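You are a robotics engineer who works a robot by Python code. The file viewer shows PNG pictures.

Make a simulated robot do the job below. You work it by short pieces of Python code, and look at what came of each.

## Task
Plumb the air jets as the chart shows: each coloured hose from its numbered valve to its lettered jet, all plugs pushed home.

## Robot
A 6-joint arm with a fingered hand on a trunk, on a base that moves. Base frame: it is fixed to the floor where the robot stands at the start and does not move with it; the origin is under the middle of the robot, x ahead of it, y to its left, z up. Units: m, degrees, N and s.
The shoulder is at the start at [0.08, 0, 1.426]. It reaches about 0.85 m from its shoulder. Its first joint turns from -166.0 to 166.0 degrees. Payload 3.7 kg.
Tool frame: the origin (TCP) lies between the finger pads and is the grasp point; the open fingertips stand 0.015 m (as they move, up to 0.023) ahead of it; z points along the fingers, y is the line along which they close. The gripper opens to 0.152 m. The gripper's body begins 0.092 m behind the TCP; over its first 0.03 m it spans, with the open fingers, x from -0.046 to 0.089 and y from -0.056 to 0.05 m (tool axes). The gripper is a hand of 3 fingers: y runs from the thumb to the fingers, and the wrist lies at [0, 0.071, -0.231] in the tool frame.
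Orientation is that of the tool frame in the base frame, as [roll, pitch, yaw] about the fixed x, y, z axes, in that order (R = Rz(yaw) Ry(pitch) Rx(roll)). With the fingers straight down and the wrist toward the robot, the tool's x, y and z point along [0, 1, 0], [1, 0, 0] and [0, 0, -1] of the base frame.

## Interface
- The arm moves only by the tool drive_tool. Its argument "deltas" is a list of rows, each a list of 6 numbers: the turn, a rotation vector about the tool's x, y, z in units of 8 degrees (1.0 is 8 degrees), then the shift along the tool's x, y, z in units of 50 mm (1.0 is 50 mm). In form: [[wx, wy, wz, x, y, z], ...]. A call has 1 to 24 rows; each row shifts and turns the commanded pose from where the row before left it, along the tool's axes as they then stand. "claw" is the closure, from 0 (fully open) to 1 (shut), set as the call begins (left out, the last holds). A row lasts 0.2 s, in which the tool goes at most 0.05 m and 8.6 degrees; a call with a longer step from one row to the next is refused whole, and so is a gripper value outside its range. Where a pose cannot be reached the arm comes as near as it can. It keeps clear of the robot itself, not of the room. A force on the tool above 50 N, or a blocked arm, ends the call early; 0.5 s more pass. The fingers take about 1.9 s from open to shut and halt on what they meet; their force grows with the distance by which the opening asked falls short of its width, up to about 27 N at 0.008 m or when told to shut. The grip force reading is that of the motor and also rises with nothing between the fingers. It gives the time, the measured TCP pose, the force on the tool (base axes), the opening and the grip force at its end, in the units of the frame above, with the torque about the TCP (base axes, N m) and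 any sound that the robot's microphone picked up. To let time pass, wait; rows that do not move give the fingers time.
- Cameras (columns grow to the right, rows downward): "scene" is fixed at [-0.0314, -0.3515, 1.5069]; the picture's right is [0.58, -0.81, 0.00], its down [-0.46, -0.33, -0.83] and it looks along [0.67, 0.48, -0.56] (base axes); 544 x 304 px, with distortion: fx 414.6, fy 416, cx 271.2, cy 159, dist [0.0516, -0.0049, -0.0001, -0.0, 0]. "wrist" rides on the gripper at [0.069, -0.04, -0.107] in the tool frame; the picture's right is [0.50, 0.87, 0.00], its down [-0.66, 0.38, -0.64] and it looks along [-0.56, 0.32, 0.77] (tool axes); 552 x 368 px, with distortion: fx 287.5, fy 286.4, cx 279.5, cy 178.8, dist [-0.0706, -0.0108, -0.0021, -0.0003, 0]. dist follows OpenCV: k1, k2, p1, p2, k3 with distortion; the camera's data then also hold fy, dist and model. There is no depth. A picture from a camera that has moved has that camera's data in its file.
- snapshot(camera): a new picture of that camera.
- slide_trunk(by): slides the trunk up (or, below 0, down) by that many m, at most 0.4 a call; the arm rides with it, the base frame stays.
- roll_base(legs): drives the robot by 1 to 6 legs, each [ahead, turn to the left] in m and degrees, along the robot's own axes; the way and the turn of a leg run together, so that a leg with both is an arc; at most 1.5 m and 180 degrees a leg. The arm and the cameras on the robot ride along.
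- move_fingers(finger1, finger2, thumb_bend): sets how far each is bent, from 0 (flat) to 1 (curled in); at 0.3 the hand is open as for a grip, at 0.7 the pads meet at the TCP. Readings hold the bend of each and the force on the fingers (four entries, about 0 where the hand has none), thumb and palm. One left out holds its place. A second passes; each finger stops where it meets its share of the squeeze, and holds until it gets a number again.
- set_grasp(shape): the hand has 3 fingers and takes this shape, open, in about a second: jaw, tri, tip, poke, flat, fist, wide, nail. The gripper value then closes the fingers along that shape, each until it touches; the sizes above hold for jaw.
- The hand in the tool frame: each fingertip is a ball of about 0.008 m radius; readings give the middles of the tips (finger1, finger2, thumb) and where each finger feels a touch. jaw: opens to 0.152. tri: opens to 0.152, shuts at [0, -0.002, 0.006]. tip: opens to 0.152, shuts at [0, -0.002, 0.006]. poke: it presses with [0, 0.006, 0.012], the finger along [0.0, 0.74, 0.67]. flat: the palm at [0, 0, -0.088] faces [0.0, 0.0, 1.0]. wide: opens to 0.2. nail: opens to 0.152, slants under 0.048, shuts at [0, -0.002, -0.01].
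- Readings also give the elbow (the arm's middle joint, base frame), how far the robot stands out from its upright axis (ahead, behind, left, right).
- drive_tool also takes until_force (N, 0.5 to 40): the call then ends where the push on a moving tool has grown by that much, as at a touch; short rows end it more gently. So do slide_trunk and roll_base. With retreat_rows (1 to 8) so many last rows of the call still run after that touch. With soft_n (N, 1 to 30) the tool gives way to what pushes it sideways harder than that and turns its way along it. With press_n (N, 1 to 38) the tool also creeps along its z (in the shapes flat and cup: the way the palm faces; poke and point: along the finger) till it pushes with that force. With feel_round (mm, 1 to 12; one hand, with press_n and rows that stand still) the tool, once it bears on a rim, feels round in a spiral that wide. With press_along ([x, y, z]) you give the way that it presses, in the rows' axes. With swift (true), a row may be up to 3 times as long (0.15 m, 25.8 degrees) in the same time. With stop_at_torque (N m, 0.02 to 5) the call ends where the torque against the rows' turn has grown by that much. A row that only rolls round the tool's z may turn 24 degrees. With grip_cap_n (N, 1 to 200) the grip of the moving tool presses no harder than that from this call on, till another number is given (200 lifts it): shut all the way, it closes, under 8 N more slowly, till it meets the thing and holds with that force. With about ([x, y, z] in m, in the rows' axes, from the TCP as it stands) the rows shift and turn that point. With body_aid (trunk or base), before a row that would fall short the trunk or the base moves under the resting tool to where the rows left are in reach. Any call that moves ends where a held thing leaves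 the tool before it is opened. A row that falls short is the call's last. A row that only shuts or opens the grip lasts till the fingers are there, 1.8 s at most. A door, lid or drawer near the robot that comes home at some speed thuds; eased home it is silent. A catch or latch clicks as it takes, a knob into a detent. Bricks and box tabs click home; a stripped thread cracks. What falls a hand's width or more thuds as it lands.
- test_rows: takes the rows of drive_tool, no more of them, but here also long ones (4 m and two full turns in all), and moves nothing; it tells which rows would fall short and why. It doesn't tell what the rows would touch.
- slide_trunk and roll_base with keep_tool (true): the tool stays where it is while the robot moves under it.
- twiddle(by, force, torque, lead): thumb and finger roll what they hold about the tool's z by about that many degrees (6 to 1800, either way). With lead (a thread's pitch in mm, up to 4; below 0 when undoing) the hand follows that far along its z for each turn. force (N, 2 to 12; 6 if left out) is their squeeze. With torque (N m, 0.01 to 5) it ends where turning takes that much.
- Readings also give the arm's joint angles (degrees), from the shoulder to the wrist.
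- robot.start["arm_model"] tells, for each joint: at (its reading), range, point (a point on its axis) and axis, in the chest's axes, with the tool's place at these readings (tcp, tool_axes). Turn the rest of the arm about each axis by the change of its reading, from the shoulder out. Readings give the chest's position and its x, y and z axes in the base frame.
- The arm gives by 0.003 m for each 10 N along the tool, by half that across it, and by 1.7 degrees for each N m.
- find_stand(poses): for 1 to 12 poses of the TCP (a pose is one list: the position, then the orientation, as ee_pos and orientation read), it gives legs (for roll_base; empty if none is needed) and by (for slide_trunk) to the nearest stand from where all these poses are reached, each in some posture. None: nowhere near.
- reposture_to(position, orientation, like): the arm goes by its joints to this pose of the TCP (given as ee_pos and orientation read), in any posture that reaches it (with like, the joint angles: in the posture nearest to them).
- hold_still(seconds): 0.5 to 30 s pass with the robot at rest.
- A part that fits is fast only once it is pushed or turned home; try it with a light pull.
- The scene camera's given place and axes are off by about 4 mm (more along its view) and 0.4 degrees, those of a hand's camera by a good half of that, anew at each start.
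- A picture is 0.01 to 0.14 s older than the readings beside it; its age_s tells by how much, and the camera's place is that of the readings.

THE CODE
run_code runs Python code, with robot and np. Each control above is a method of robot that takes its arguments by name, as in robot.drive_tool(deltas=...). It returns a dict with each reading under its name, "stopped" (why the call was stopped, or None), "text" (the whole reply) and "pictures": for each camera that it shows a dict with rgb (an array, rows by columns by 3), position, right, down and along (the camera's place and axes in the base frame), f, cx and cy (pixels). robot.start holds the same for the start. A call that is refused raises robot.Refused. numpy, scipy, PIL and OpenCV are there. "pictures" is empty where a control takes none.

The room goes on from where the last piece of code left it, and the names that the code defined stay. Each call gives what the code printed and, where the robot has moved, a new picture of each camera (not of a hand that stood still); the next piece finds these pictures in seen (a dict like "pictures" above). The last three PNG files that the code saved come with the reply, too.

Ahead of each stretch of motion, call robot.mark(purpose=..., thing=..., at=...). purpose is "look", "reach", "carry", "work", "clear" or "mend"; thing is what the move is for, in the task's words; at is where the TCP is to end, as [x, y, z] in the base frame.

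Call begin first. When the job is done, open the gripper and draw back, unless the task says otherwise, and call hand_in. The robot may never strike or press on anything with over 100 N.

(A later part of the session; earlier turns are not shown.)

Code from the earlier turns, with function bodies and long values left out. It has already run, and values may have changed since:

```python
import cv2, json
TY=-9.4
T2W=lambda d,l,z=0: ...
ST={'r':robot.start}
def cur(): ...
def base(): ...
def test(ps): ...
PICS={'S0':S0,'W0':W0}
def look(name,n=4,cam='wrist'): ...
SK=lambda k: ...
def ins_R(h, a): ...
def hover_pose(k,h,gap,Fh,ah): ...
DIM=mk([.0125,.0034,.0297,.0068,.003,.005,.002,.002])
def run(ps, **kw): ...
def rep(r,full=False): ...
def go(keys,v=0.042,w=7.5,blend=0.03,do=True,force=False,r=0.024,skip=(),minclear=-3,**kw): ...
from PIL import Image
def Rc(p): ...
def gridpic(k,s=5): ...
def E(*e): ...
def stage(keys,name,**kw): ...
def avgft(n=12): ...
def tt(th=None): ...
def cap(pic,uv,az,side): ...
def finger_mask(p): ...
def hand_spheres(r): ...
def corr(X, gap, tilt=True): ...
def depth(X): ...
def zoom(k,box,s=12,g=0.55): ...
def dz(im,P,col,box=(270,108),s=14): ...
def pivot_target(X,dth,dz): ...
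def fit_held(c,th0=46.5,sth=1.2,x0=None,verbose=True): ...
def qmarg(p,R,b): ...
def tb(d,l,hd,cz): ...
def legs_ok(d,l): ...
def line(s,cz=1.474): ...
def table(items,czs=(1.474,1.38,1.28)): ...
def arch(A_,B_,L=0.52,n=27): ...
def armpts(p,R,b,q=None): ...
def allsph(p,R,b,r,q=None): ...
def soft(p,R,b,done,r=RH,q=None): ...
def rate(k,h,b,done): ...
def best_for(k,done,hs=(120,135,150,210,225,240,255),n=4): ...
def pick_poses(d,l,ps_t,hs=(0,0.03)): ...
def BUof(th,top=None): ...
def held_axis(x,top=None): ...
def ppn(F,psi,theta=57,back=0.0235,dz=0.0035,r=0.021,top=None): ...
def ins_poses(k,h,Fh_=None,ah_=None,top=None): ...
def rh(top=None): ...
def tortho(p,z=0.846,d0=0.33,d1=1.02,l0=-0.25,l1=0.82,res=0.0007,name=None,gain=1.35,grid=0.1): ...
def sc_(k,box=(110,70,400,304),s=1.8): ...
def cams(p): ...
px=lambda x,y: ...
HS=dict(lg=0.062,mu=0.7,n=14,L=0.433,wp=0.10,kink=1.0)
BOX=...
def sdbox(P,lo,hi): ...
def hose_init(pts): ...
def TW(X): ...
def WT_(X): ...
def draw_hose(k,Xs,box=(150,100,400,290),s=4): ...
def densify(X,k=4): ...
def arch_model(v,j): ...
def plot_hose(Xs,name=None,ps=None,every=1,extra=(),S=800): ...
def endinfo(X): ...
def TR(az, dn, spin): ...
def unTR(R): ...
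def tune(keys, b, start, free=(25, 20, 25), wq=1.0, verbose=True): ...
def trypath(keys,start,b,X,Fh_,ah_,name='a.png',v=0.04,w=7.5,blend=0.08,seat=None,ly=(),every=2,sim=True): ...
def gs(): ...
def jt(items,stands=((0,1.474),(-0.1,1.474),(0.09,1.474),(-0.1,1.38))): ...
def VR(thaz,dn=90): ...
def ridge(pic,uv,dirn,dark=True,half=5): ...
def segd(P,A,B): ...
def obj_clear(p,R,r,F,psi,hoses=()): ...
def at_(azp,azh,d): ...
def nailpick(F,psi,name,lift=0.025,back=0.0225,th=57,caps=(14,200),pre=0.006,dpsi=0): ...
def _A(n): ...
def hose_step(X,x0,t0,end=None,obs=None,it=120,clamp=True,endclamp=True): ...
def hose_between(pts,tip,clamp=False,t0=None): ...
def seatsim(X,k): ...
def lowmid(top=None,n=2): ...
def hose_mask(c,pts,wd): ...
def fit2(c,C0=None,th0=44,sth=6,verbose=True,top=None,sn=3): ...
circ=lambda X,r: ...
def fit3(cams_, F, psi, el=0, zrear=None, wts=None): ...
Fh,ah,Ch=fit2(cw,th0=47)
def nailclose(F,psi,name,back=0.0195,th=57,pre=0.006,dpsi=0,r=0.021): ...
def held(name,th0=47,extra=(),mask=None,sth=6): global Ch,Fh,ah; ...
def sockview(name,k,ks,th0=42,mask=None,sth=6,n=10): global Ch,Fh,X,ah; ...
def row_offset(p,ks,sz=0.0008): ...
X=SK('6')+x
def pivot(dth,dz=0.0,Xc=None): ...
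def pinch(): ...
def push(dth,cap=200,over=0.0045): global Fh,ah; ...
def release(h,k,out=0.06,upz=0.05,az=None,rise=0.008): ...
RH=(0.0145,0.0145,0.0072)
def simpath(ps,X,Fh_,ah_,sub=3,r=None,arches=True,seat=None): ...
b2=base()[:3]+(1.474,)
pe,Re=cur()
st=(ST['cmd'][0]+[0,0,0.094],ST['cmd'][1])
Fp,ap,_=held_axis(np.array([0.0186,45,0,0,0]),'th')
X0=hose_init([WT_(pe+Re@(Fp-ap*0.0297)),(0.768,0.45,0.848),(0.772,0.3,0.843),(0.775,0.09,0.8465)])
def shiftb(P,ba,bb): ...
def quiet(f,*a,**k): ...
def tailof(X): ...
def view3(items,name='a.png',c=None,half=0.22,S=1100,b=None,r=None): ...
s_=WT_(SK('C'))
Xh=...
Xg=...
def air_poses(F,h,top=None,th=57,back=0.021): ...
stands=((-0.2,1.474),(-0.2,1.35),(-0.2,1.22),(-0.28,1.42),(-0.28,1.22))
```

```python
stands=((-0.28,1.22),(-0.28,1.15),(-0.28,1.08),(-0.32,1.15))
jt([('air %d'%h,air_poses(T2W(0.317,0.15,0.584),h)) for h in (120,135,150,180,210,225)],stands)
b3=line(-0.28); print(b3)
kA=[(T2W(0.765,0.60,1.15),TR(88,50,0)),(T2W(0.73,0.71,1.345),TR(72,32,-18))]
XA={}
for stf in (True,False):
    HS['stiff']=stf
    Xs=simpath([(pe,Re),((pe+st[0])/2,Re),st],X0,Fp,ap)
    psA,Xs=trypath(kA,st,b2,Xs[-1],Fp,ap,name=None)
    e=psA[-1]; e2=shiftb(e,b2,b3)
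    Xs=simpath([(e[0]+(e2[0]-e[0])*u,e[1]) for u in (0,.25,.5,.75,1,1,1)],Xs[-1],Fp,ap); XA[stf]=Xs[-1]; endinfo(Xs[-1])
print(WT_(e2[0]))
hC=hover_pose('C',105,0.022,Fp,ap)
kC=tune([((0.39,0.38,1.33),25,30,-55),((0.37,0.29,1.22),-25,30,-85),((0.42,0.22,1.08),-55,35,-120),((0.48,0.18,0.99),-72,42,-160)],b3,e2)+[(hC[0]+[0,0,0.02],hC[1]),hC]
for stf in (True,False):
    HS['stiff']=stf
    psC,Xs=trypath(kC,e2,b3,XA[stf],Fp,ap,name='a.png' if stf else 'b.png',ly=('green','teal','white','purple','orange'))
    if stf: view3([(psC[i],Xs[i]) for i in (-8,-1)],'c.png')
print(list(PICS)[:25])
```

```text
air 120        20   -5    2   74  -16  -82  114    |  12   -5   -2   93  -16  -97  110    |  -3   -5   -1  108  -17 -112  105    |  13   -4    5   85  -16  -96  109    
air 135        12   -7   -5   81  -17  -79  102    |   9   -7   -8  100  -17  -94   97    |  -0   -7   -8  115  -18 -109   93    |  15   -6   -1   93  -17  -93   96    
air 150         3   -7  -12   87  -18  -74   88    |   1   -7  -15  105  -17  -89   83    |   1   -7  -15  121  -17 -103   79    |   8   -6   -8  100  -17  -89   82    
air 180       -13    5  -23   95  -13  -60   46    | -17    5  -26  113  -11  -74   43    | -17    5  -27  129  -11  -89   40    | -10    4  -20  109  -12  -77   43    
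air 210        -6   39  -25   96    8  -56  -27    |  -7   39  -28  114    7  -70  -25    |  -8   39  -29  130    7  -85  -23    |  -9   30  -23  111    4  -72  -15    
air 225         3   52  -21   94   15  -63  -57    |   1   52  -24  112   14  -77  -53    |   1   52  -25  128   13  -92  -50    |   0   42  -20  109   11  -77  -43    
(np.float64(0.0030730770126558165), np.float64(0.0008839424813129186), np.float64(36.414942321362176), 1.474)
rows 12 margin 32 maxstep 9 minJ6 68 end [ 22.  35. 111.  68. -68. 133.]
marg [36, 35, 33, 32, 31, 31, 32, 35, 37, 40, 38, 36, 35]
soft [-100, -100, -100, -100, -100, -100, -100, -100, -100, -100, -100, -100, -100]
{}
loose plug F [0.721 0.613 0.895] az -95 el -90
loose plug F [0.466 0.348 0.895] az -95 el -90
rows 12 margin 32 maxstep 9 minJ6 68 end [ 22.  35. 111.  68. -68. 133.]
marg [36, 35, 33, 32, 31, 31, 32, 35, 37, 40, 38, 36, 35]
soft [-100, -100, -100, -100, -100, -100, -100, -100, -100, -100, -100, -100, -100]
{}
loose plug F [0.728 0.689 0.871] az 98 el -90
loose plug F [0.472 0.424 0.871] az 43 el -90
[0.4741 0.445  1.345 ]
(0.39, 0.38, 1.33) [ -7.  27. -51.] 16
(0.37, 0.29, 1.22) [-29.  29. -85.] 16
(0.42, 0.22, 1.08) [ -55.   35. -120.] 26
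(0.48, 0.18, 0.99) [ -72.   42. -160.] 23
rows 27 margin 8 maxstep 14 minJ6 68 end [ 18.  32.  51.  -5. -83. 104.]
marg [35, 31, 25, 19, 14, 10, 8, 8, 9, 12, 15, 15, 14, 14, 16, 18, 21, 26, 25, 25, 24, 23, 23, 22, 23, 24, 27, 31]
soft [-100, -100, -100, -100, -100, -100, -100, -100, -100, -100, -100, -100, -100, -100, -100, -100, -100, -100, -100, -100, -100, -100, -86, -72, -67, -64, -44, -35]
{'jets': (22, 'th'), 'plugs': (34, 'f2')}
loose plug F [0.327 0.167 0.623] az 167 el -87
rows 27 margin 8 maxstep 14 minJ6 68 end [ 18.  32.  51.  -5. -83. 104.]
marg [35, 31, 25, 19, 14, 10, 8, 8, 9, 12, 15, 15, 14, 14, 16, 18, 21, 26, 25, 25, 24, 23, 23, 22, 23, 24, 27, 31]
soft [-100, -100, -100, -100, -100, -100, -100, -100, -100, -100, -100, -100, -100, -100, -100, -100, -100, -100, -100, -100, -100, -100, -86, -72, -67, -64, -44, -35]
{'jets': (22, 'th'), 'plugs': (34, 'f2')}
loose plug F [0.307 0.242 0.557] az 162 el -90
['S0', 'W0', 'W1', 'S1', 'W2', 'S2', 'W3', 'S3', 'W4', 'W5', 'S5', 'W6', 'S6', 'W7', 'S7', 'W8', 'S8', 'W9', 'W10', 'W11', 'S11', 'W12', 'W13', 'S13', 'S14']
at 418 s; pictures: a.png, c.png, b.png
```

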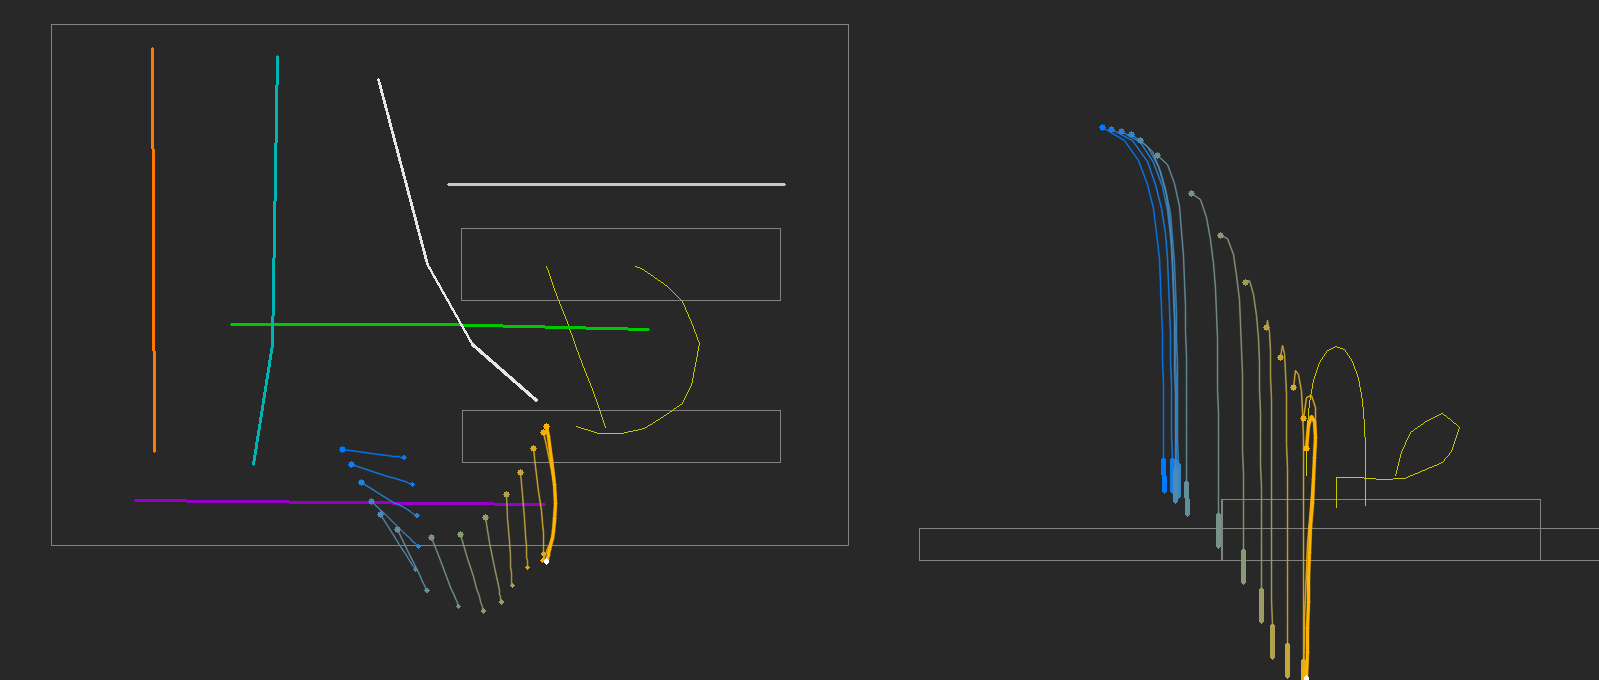

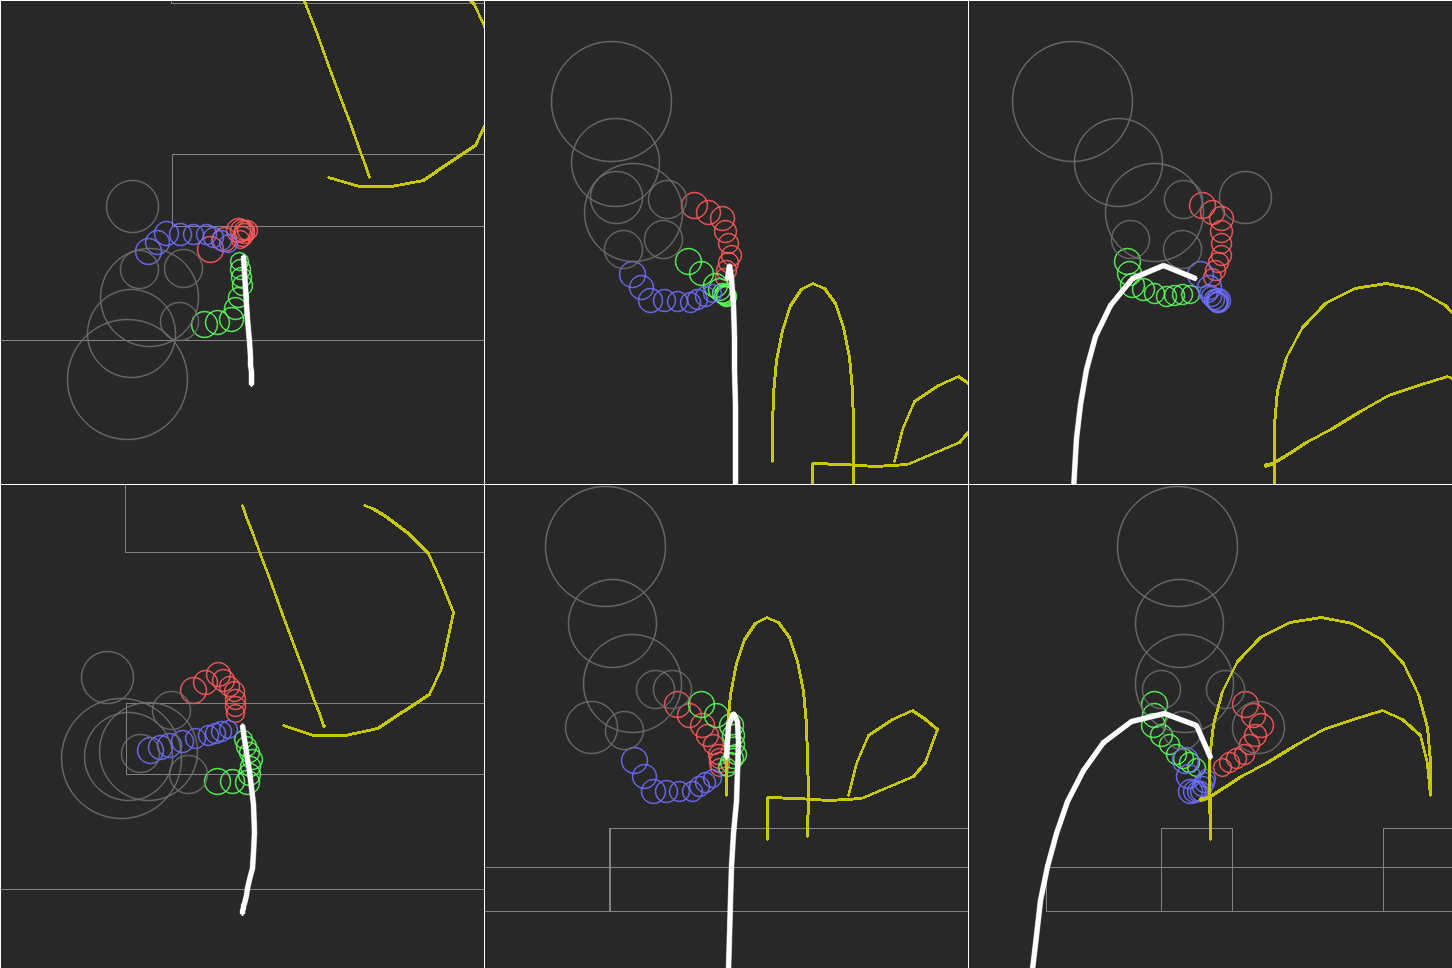

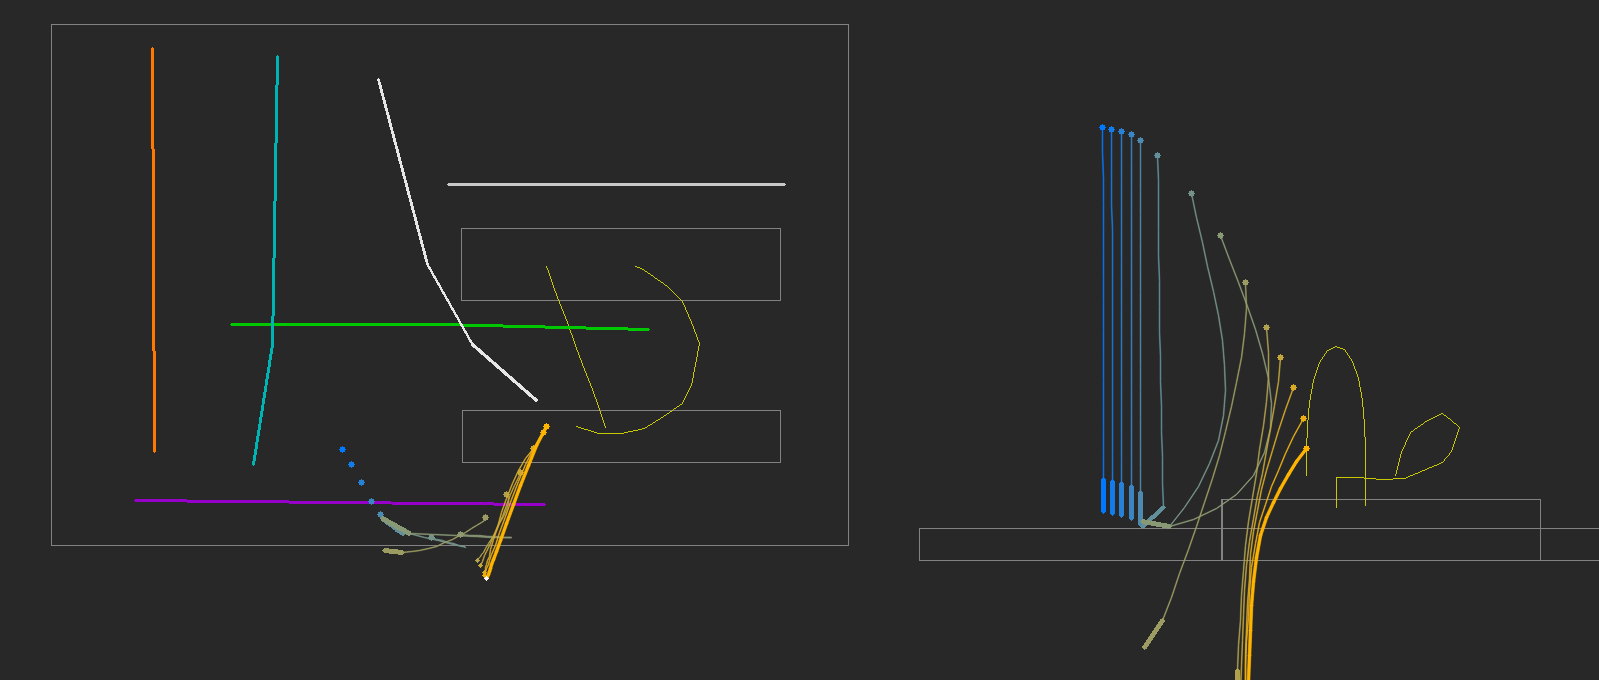

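```python
ks=[k for k in PICS if PICS[k]['rgb'].shape[1]==552]
tgt=T2W(0.33,0.15,0.62); sel=[]
for k in ks:
    p_=PICS[k]; c_=(tgt-p_['position'])@Rc(p_)
    if c_[2]>0 and abs(c_[0]/c_[2])<0.9 and abs(c_[1]/c_[2])<0.6 and WT_(p_['position'])[0]<0.36: sel.append(k)
print(sel)
g=lambda k:np.clip(PICS[k]['rgb']*1.5,0,255).astype(np.uint8)
use=(sel[:3]+['W0','W1','W2'])[:6]; use+=use[:6-len(use)]
Image.fromarray(np.vstack([np.hstack([g(k) for k in use[:3]]),np.hstack([g(k) for k in use[3:6]])])).save('a.png')
Image.fromarray(cv2.resize((np.clip(PICS['S0']['rgb']/255.,0,1)**0.6*255).astype(np.uint8),None,fx=2.5,fy=2.5,interpolation=cv2.INTER_CUBIC)).save('b.png')
```

```text
['W0']
at 418 s; pictures: a.png, b.png
```

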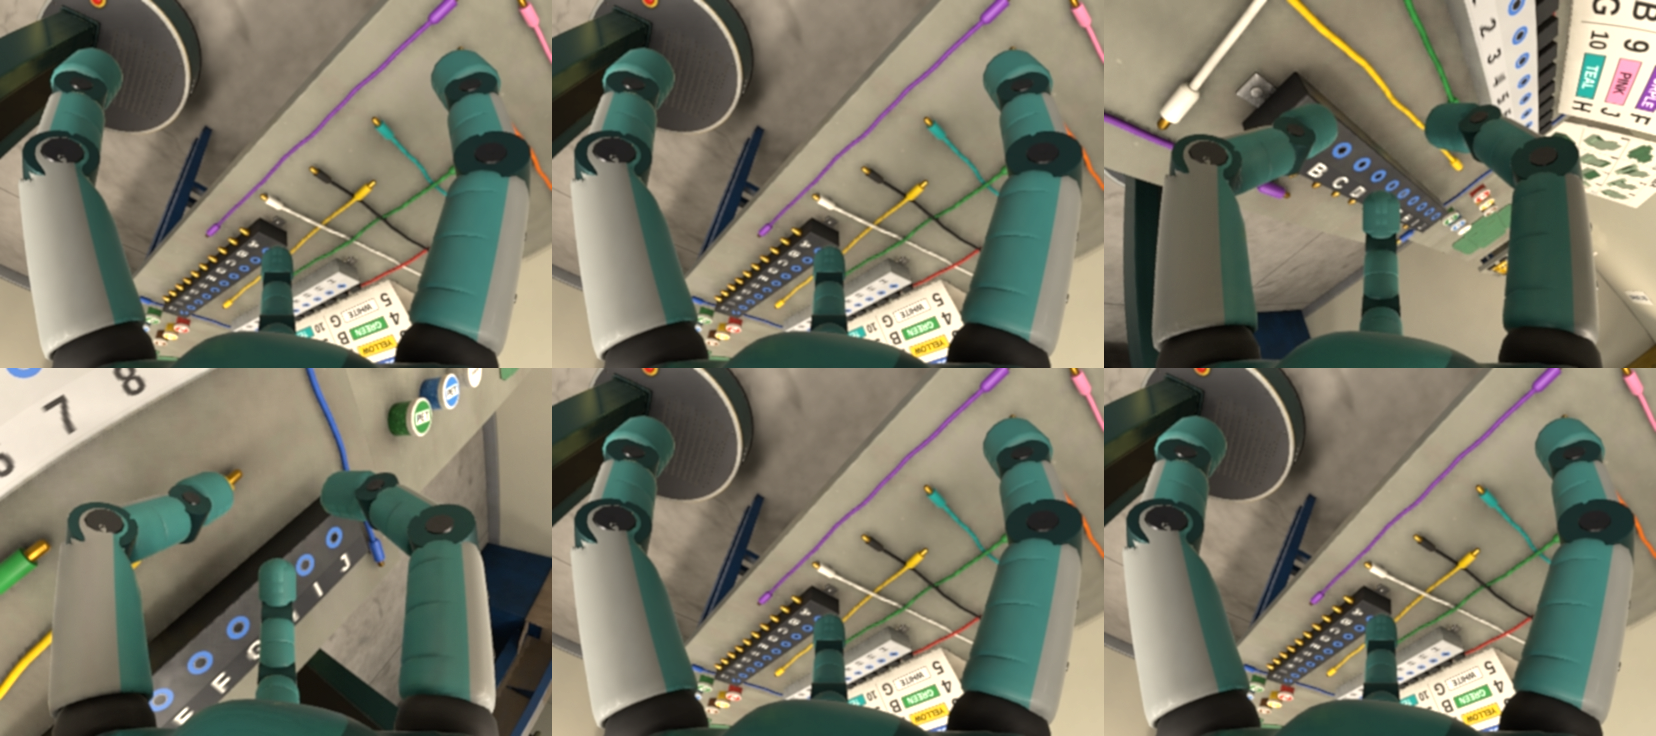

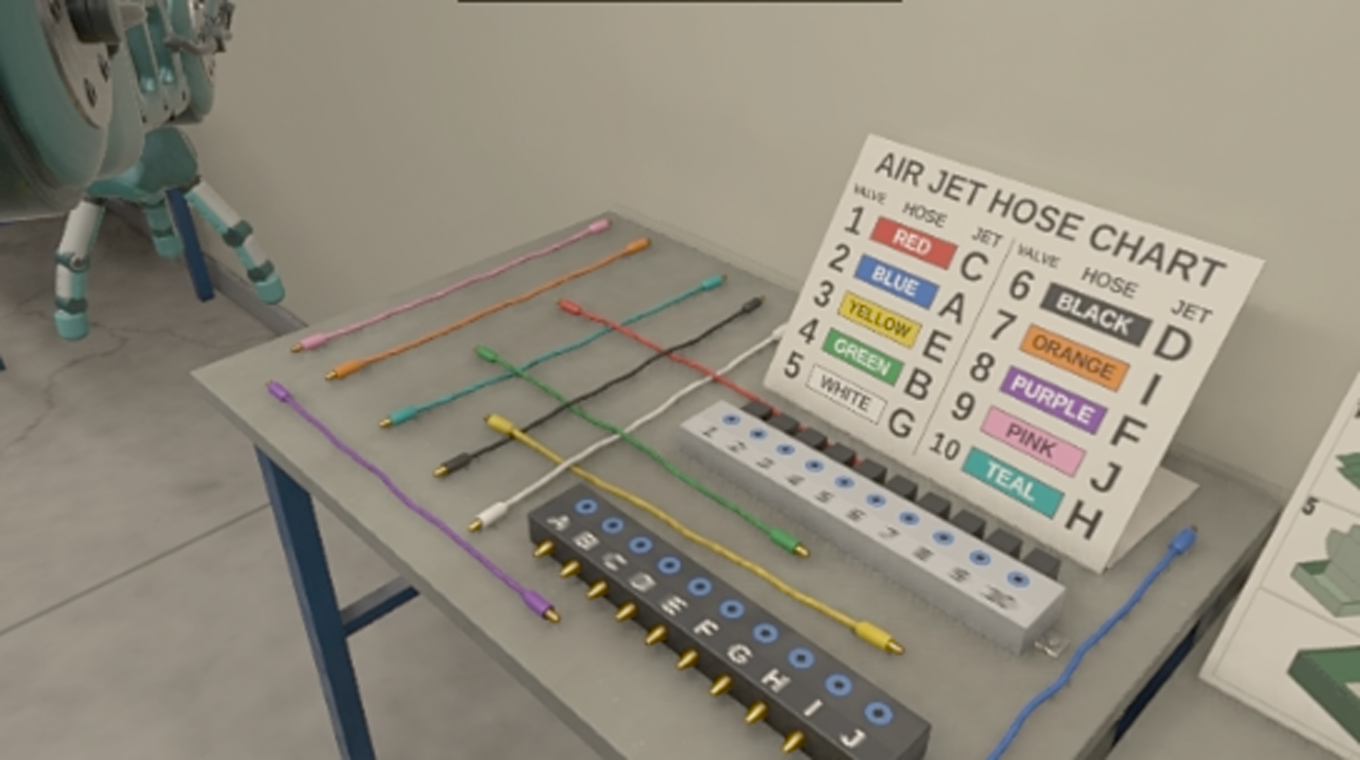

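```python
robot.mark(purpose='carry',thing='red hose, first plug to jet C',at=[float(x) for x in hC[0]])
kA=[(T2W(0.763,0.60,1.05),TR(88,52,0)),(T2W(0.73,0.71,1.251),TR(72,32,-18))]
go(kA,v=0.035,blend=0.1,r=RH,claw=1.0,grip_cap_n=18); gs()
rep(robot.slide_trunk(by=0.094)); ST['cmd']=cur(); gs()
held('r_up',45); look('r_ups',4,'scene')
Image.fromarray(cv2.resize(np.clip(PICS['r_ups']['rgb']*1.2,0,255).astype(np.uint8),None,fx=2.5,fy=2.5,interpolation=cv2.INTER_CUBIC)).save('b.png')
```

```text
rows 13 margin 31 maxstep 9 minJ6 68 end [ 22.  34. 111.  68. -68. 133.] | every row is in reach | {}
t 420.7 pos [0.8348, 0.5805, 1.2525] ori [-123.1, -15.2, -17.7] F [0.8, 0.2, -0.9] ff [18.1, 17.6, 4.9, 0.1] chz 1.3809 stop  []
[18.1, 17.6, 4.9] [[12.4, 6.8, -11.7], [-13.2, 6.9, -10.4], [-0.7, -11.4, -11.6]] [[6.1, 7.7, -6.7], [-5.5, 7.9, -7.6], [0.9, -6.6, -4.6]]
t 422.4 pos [0.8353, 0.5818, 1.3445] ori [-123.1, -15.2, -17.7] F [-0.2, -0.8, 0.6] ff [17.7, 17.6, 4.9, 0.0] chz 1.475 stop  []
[17.7, 17.6, 4.9] [[12.4, 6.8, -11.7], [-13.2, 6.9, -10.4], [-0.7, -11.4, -11.6]] [[6.6, 8.3, -7.6], [-6.0, 8.4, -6.9], [1.8, -6.1, -4.6]]
back 19.2 theta 40.7 ntilt -0.0 seat -1.4 0.7 sc 1.97 tip [ -1.1 -13.2  16.4]
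at 425 s; pictures: scene, wrist, a.png, b.png
```

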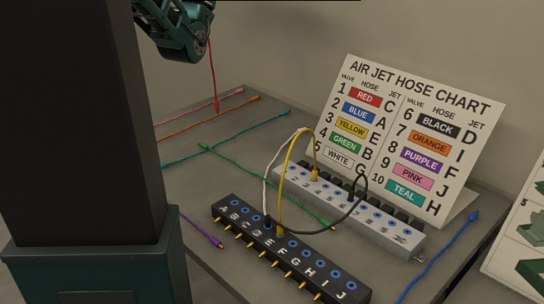

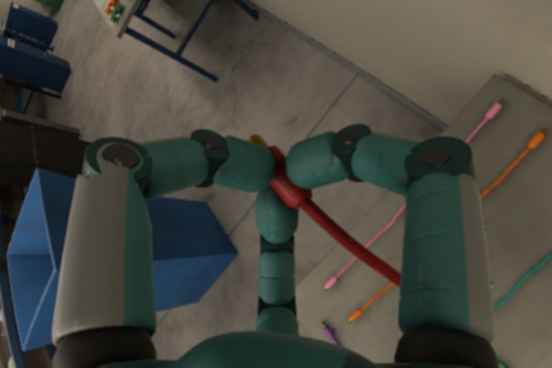

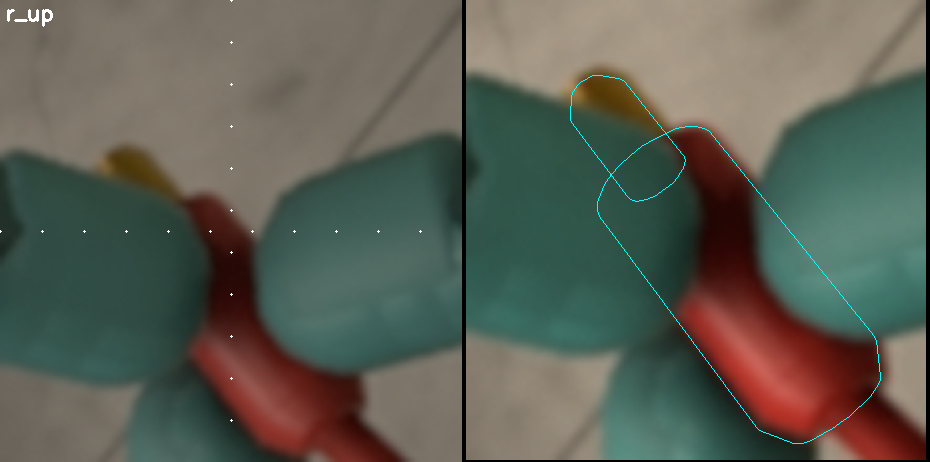

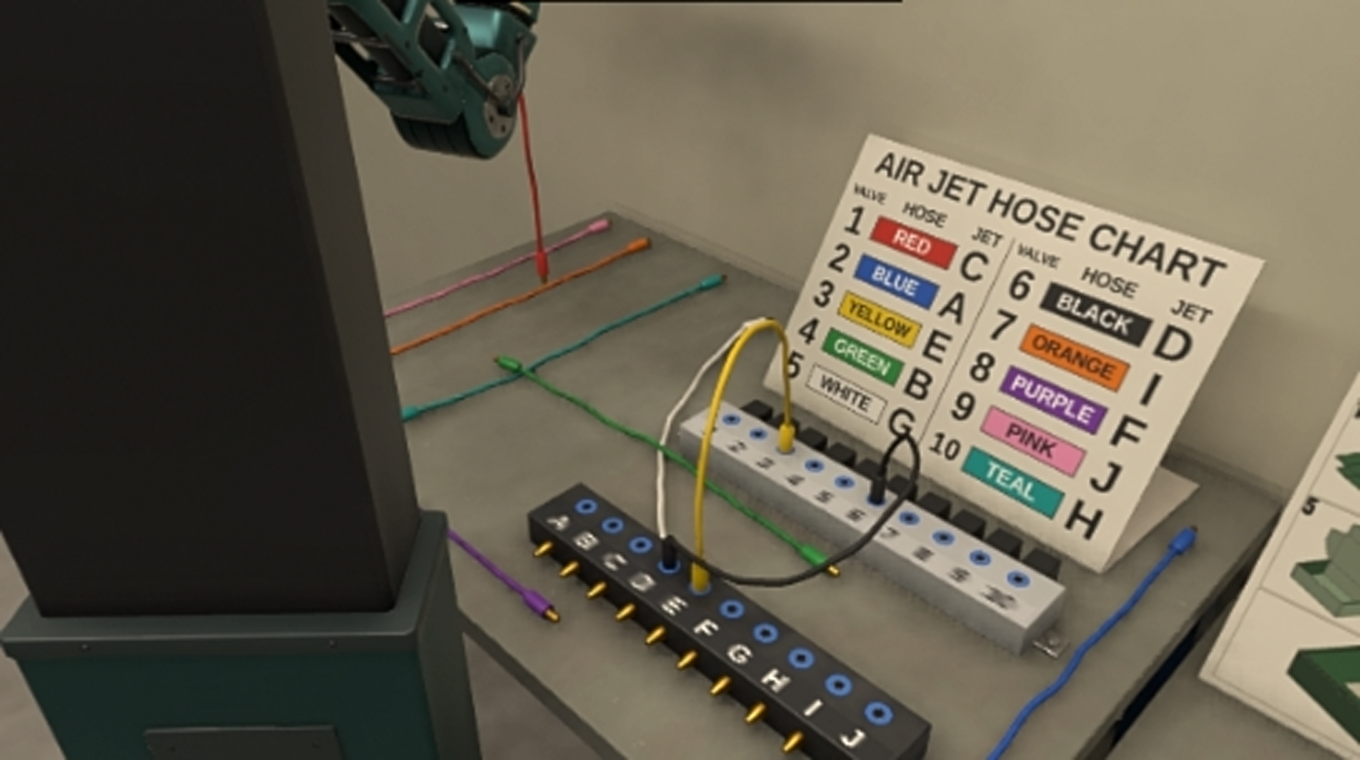

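```python
r=rep(robot.roll_base(legs=[[-0.37,0]])); ST['cmd']=cur(); gs(); print(base(), WT_(cur()[0]))
held('r_up2',41); look('r_ups2',2,'scene')
Image.fromarray(cv2.resize(np.clip(PICS['r_ups2']['rgb']*1.2,0,255).astype(np.uint8),None,fx=2.5,fy=2.5,interpolation=cv2.INTER_CUBIC)).save('b.png')
```

```text
t 429.0 pos [0.5413, 0.3612, 1.3473] ori [-123.2, -15.3, -17.9] F [-0.7, 0.0, -0.5] ff [16.7, 16.9, 4.2, 0.0] chz 1.4759 stop  []
[16.7, 16.9, 4.2] [[12.4, 6.8, -11.7], [-13.2, 6.9, -10.4], [-0.7, -11.4, -11.6]] [[6.1, 7.9, -7.1], [-6.5, 8.2, -7.1], [1.1, -6.8, -5.0]]
(0.0029, 0.003, np.float64(36.18113912397206), 1.4759) [0.475  0.4448 1.3473]
back 19.1 theta 42.6 ntilt -0.1 seat -1.0 0.6 sc 2.09 tip [ -0.9 -13.8  15.7]
at 431 s; pictures: scene, wrist, a.png, b.png
```

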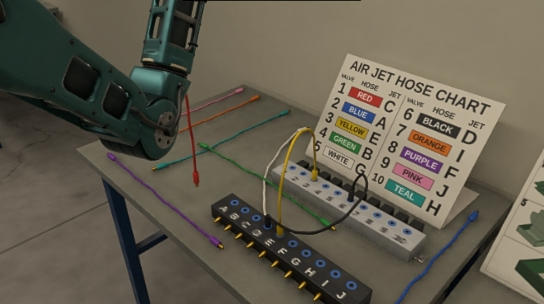

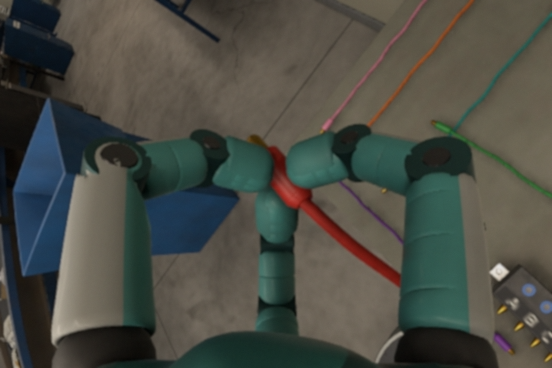

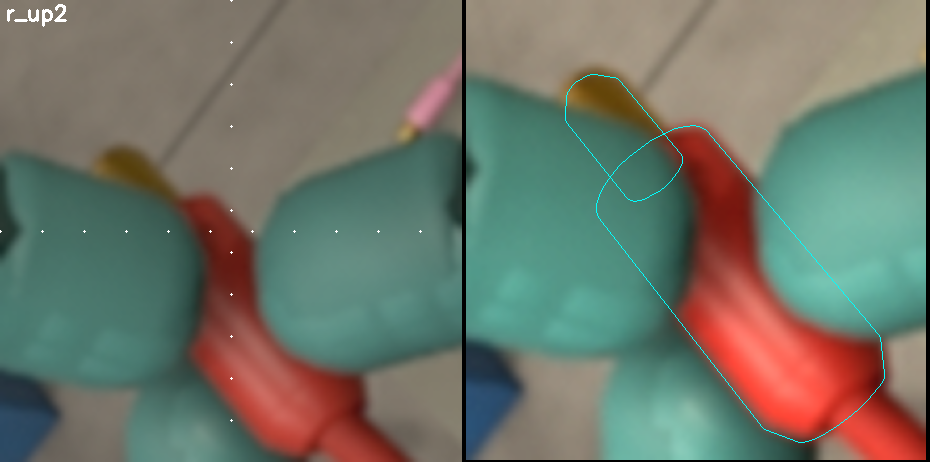

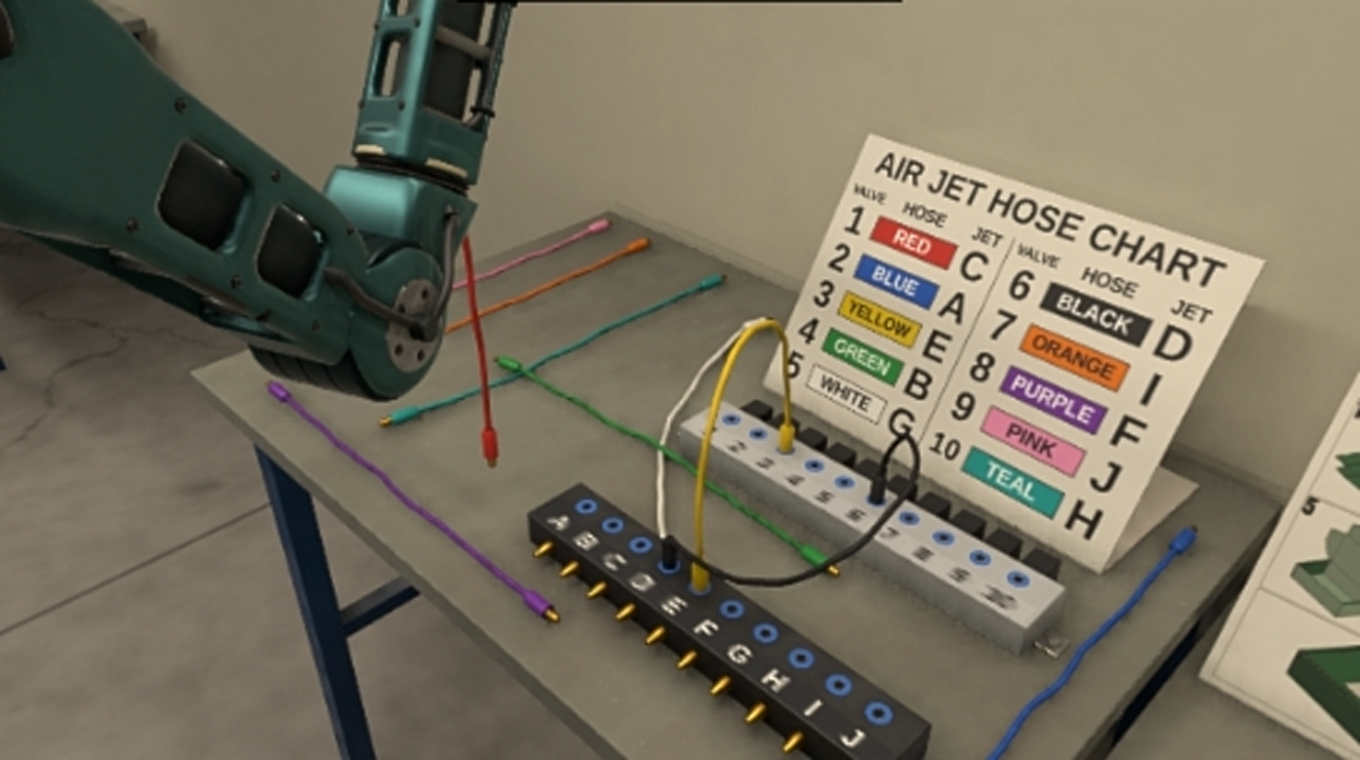

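```python
HS['stiff']=True
hC=hover_pose('C',105,0.022,Fh,ah)
kC=tune([((0.385,0.38,1.335),10,30,-52),((0.365,0.29,1.23),-28,30,-85),((0.42,0.22,1.08),-55,37,-120),((0.48,0.18,0.99),-72,45,-160)],base(),cur())+[(hC[0]+[0,0,0.02],hC[1]),hC]
psC,Xs=trypath(kC,ST['cmd'],base(),XA[True],Fh,ah,name=None,w=7)
print(test(psC))
if test(psC).startswith('every'):
    run(psC); gs()
    sockview('rC1','C','ABC',42); look('rC1s',2,'scene')
    Image.fromarray(cv2.resize(np.clip(PICS['rC1s']['rgb']*1.2,0,255).astype(np.uint8),None,fx=2.5,fy=2.5,interpolation=cv2.INTER_CUBIC)).save('b.png')
```

```text
(0.385, 0.38, 1.335) [ -9.  30. -51.] 16
(0.365, 0.29, 1.23) [-31.  29. -84.] 16
(0.42, 0.22, 1.08) [ -55.   37. -120.] 26
(0.48, 0.18, 0.99) [ -72.   45. -160.] 23
rows 28 margin 7 maxstep 14 minJ6 68 end [ 19.  31.  52.  -3. -84. 102.]
marg [35, 31, 25, 19, 14, 10, 8, 7, 8, 10, 13, 16, 14, 14, 15, 17, 18, 22, 25, 25, 25, 24, 23, 22, 22, 23, 24, 27, 31]
soft [-100, -100, -100, -100, -100, -100, -100, -100, -100, -100, -100, -100, -100, -100, -100, -100, -100, -100, -100, -100, -100, -100, -100, -83, -70, -66, -65, -44, -35]
{'jets': (25, 'th'), 'plugs': (33, 'f2')}
loose plug F [0.327 0.163 0.623] az 167 el -87
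every row is in reach
fingertips at the last pose, as now bent (base frame): [[0.53, 0.087, 0.93], [0.505, 0.085, 0.93], [0.516, 0.1, 0.919]]
t 434.8 pos [0.419, 0.25, 1.2528] ori [-158.9, -57.8, -60.0] F [-0.9, 0.3, -0.8] ff [16.7, 17.3, 4.0, 0.1] chz 1.4759 stop  []
t 438.1 pos [0.5184, 0.0838, 0.9179] ori [137.1, 0.0, 5.4] F [-0.3, 0.0, -0.6] ff [17.2, 17.3, 9.7, 0.1] chz 1.4759 stop  []
[17.2, 17.3, 9.7] [[11.8, 7.1, -9.2], [-11.9, 8.1, -9.0], [-1.0, -6.1, -15.3]] [[5.8, 7.0, -6.3], [-5.8, 8.2, -7.0], [0.7, -1.1, -8.0]]
back 20.1 theta 36.1 ntilt 1.4 seat 0.0 -0.7 sc 1.86 tip [  0.8 -11.1  20.1]
row [ 1.  -1.   0.5] 1.46
tip rel [ 1.6 -4.1 19.7]
tilt 6.9 [ 0.05 -0.11 -0.99]
at 441 s; pictures: scene, wrist, a.png, b.png
```

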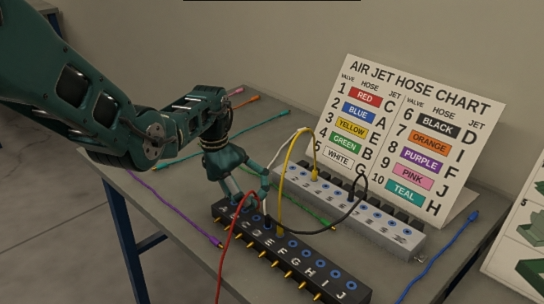

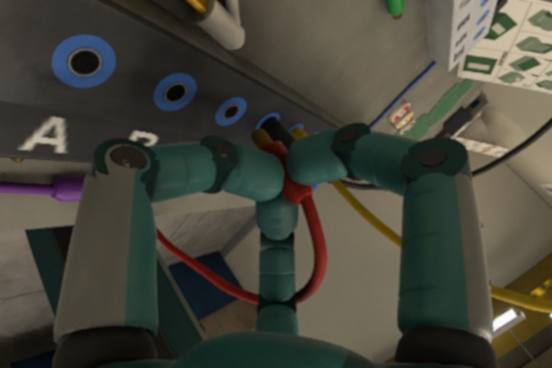

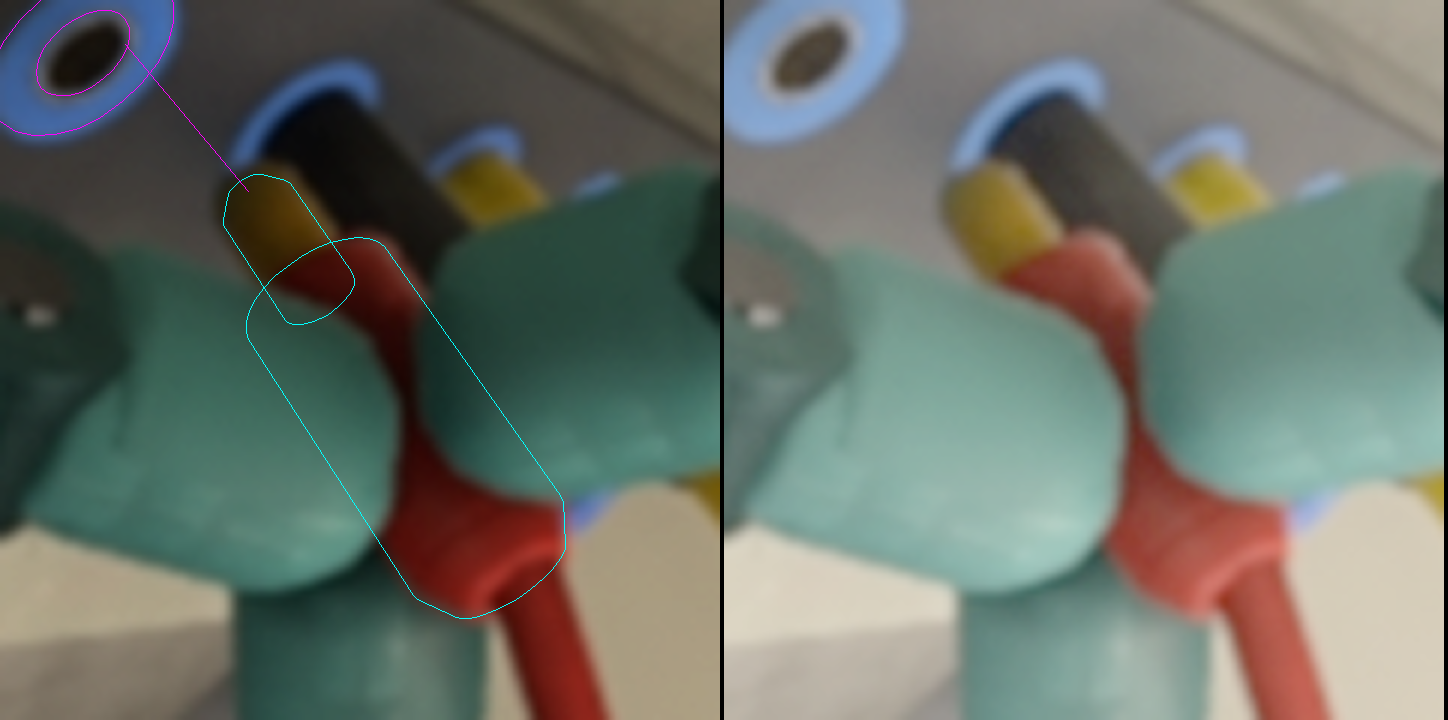

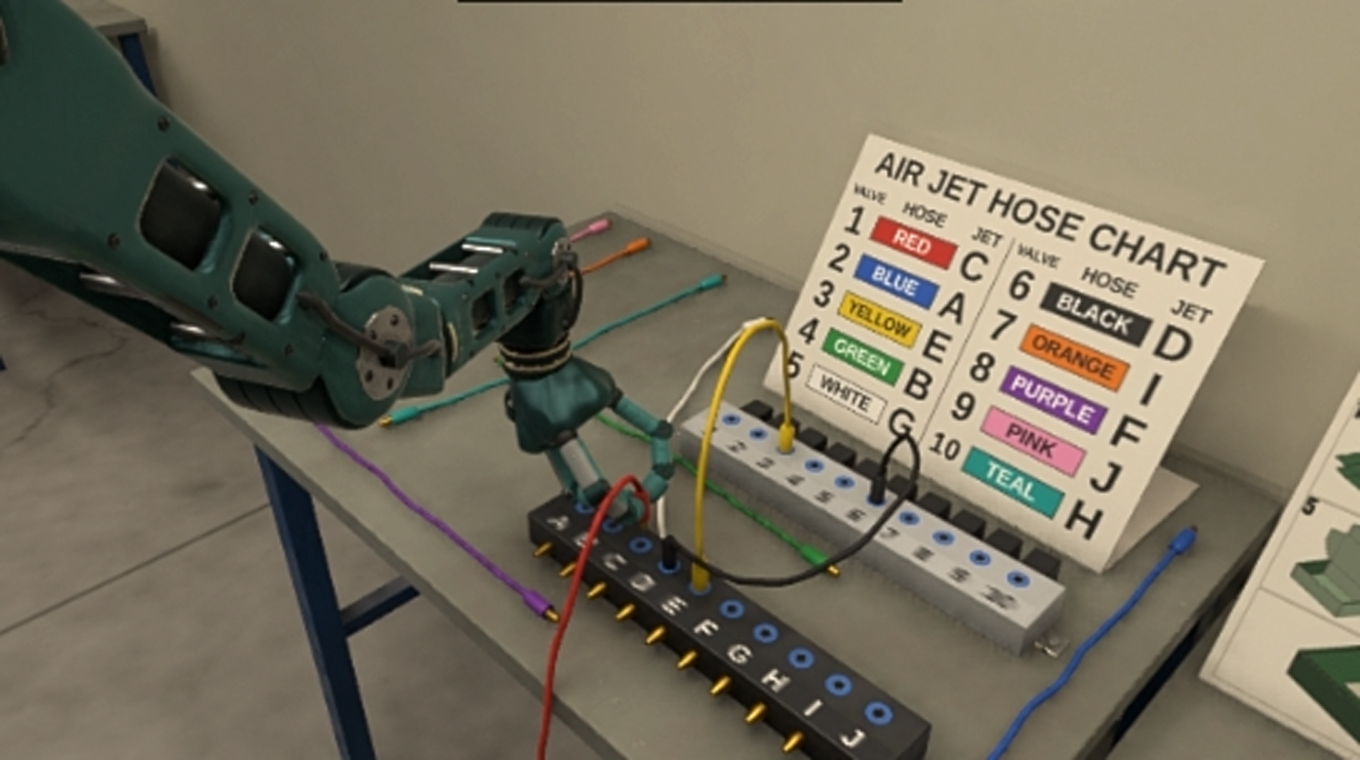

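```python
robot.mark(purpose='work',thing='red hose, plug into jet C',at=[float(x) for x in SK('C')+[0,0,0.01]])
go([corr(X,0.004)],v=0.008,w=4,r=RH); gs(); _=sockview('rC2','C','ABC',36)
```

```text
rows 2 margin 32 maxstep 3 minJ6 83 end [ 22.  31.  51.   4. -83.  98.] | every row is in reach | {'jets': (14, 'th'), 'plugs': (26, 'f2')}
t 441.9 pos [0.5193, 0.0861, 0.902] ori [144.4, 1.1, 5.5] F [0.1, -0.3, -0.7] ff [17.3, 17.8, 9.4, 0.0] chz 1.4765 stop  []
[17.3, 17.8, 9.4] [[13.0, 6.3, -9.1], [-11.9, 8.1, -9.0], [0.0, -5.9, -14.6]] [[6.0, 8.3, -6.3], [-6.3, 8.1, -5.9], [0.6, -0.1, -7.2]]
back 19.8 theta 35.8 ntilt -0.2 seat 0.3 -0.4 sc 1.88 tip [  0.2 -10.7  20.1]
row [1.8 0.3 0.2] 1.42
tip rel [ 0.4 -0.7  3.8]
tilt 1.3 [-0.02 -0.   -1.  ]
at 442 s; pictures: scene, wrist, a.png
```

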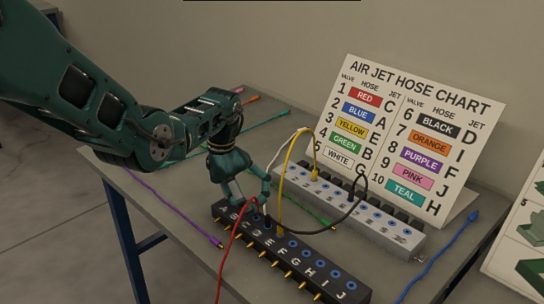

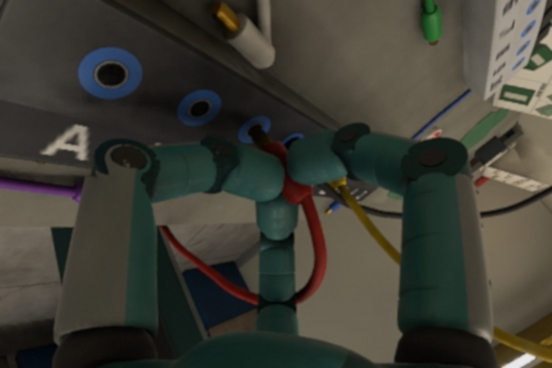

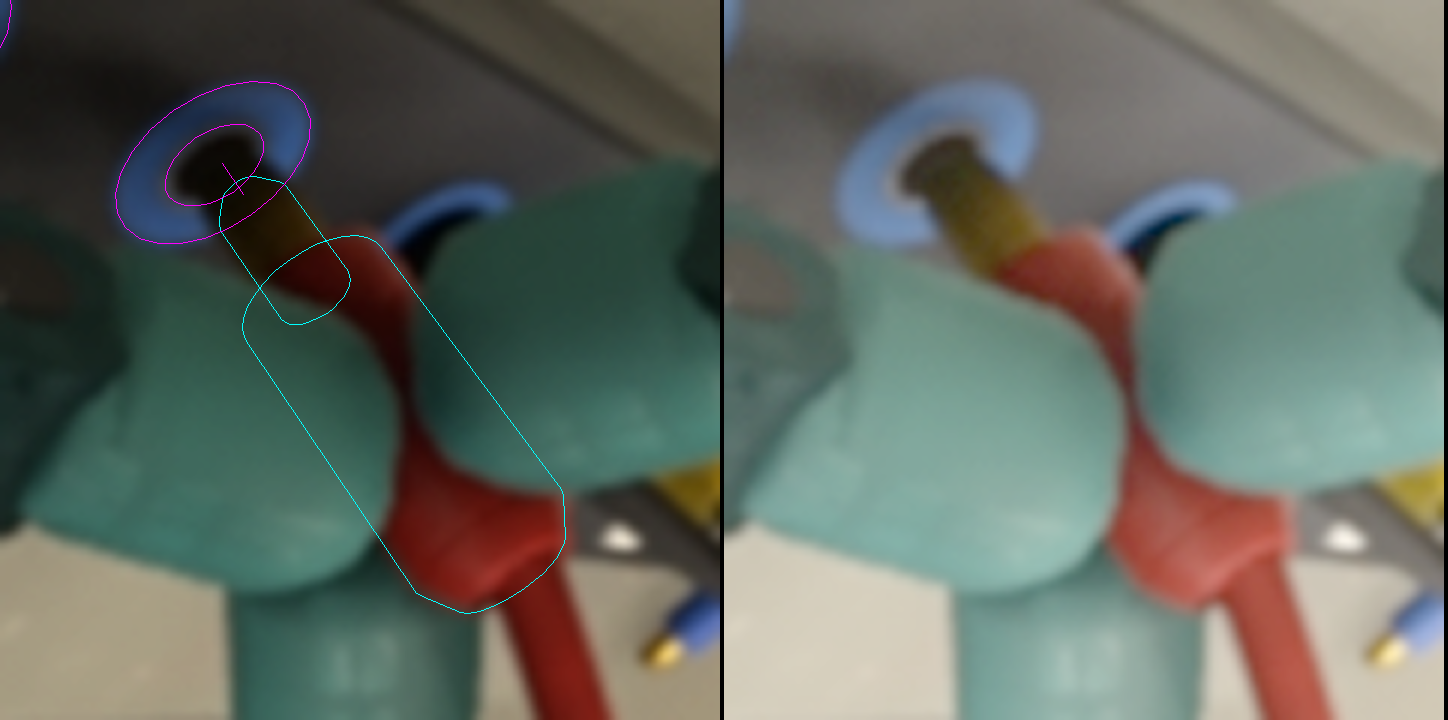

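```python
pe,Re=cur(); T=pe+Re@(Fh+ah*DIM['lb']); Xt=X.copy(); Xt[:2]=(X[:2]+T[:2])/2
go([corr(Xt,0.002,False),corr(Xt,-0.007,False)],v=0.002,minclear=-12,until_force=5,r=RH); gs(); _=sockview('rC3','C','ABC',36)
```

```text
rows 7 margin 33 maxstep 1 minJ6 80 end [ 22.  32.  47.   4. -80.  98.] | every row is in reach | {'table': (39, 'th'), 'jets': (3, 'th'), 'plugs': (23, 'f2')}
t 445.4 pos [0.5175, 0.086, 0.8981] ori [144.3, 1.2, 5.4] F [-0.5, -0.4, 0.6] ff [18.1, 19.0, 6.3, 0.1] chz 1.4764 stop stopped in row 6: the force on the tool changed by as much a []
[18.1, 19.0, 6.3] [[13.0, 6.3, -9.1], [-11.9, 8.1, -9.0], [0.3, -3.4, -18.2]] [[6.0, 8.0, -5.6], [-6.3, 8.2, -5.4], [-0.2, 2.4, -11.1]]
back 19.3 theta 46.6 ntilt 3.0 seat 0.1 -1.3 sc 1.89 tip [  1.7 -14.2  16.7]
row [0.2 0.6 0.5] 1.42
tip rel [1.2 3.8 0.3]
tilt 11.1 [-0.02  0.19 -0.98]
at 445 s; pictures: scene, wrist, a.png
```

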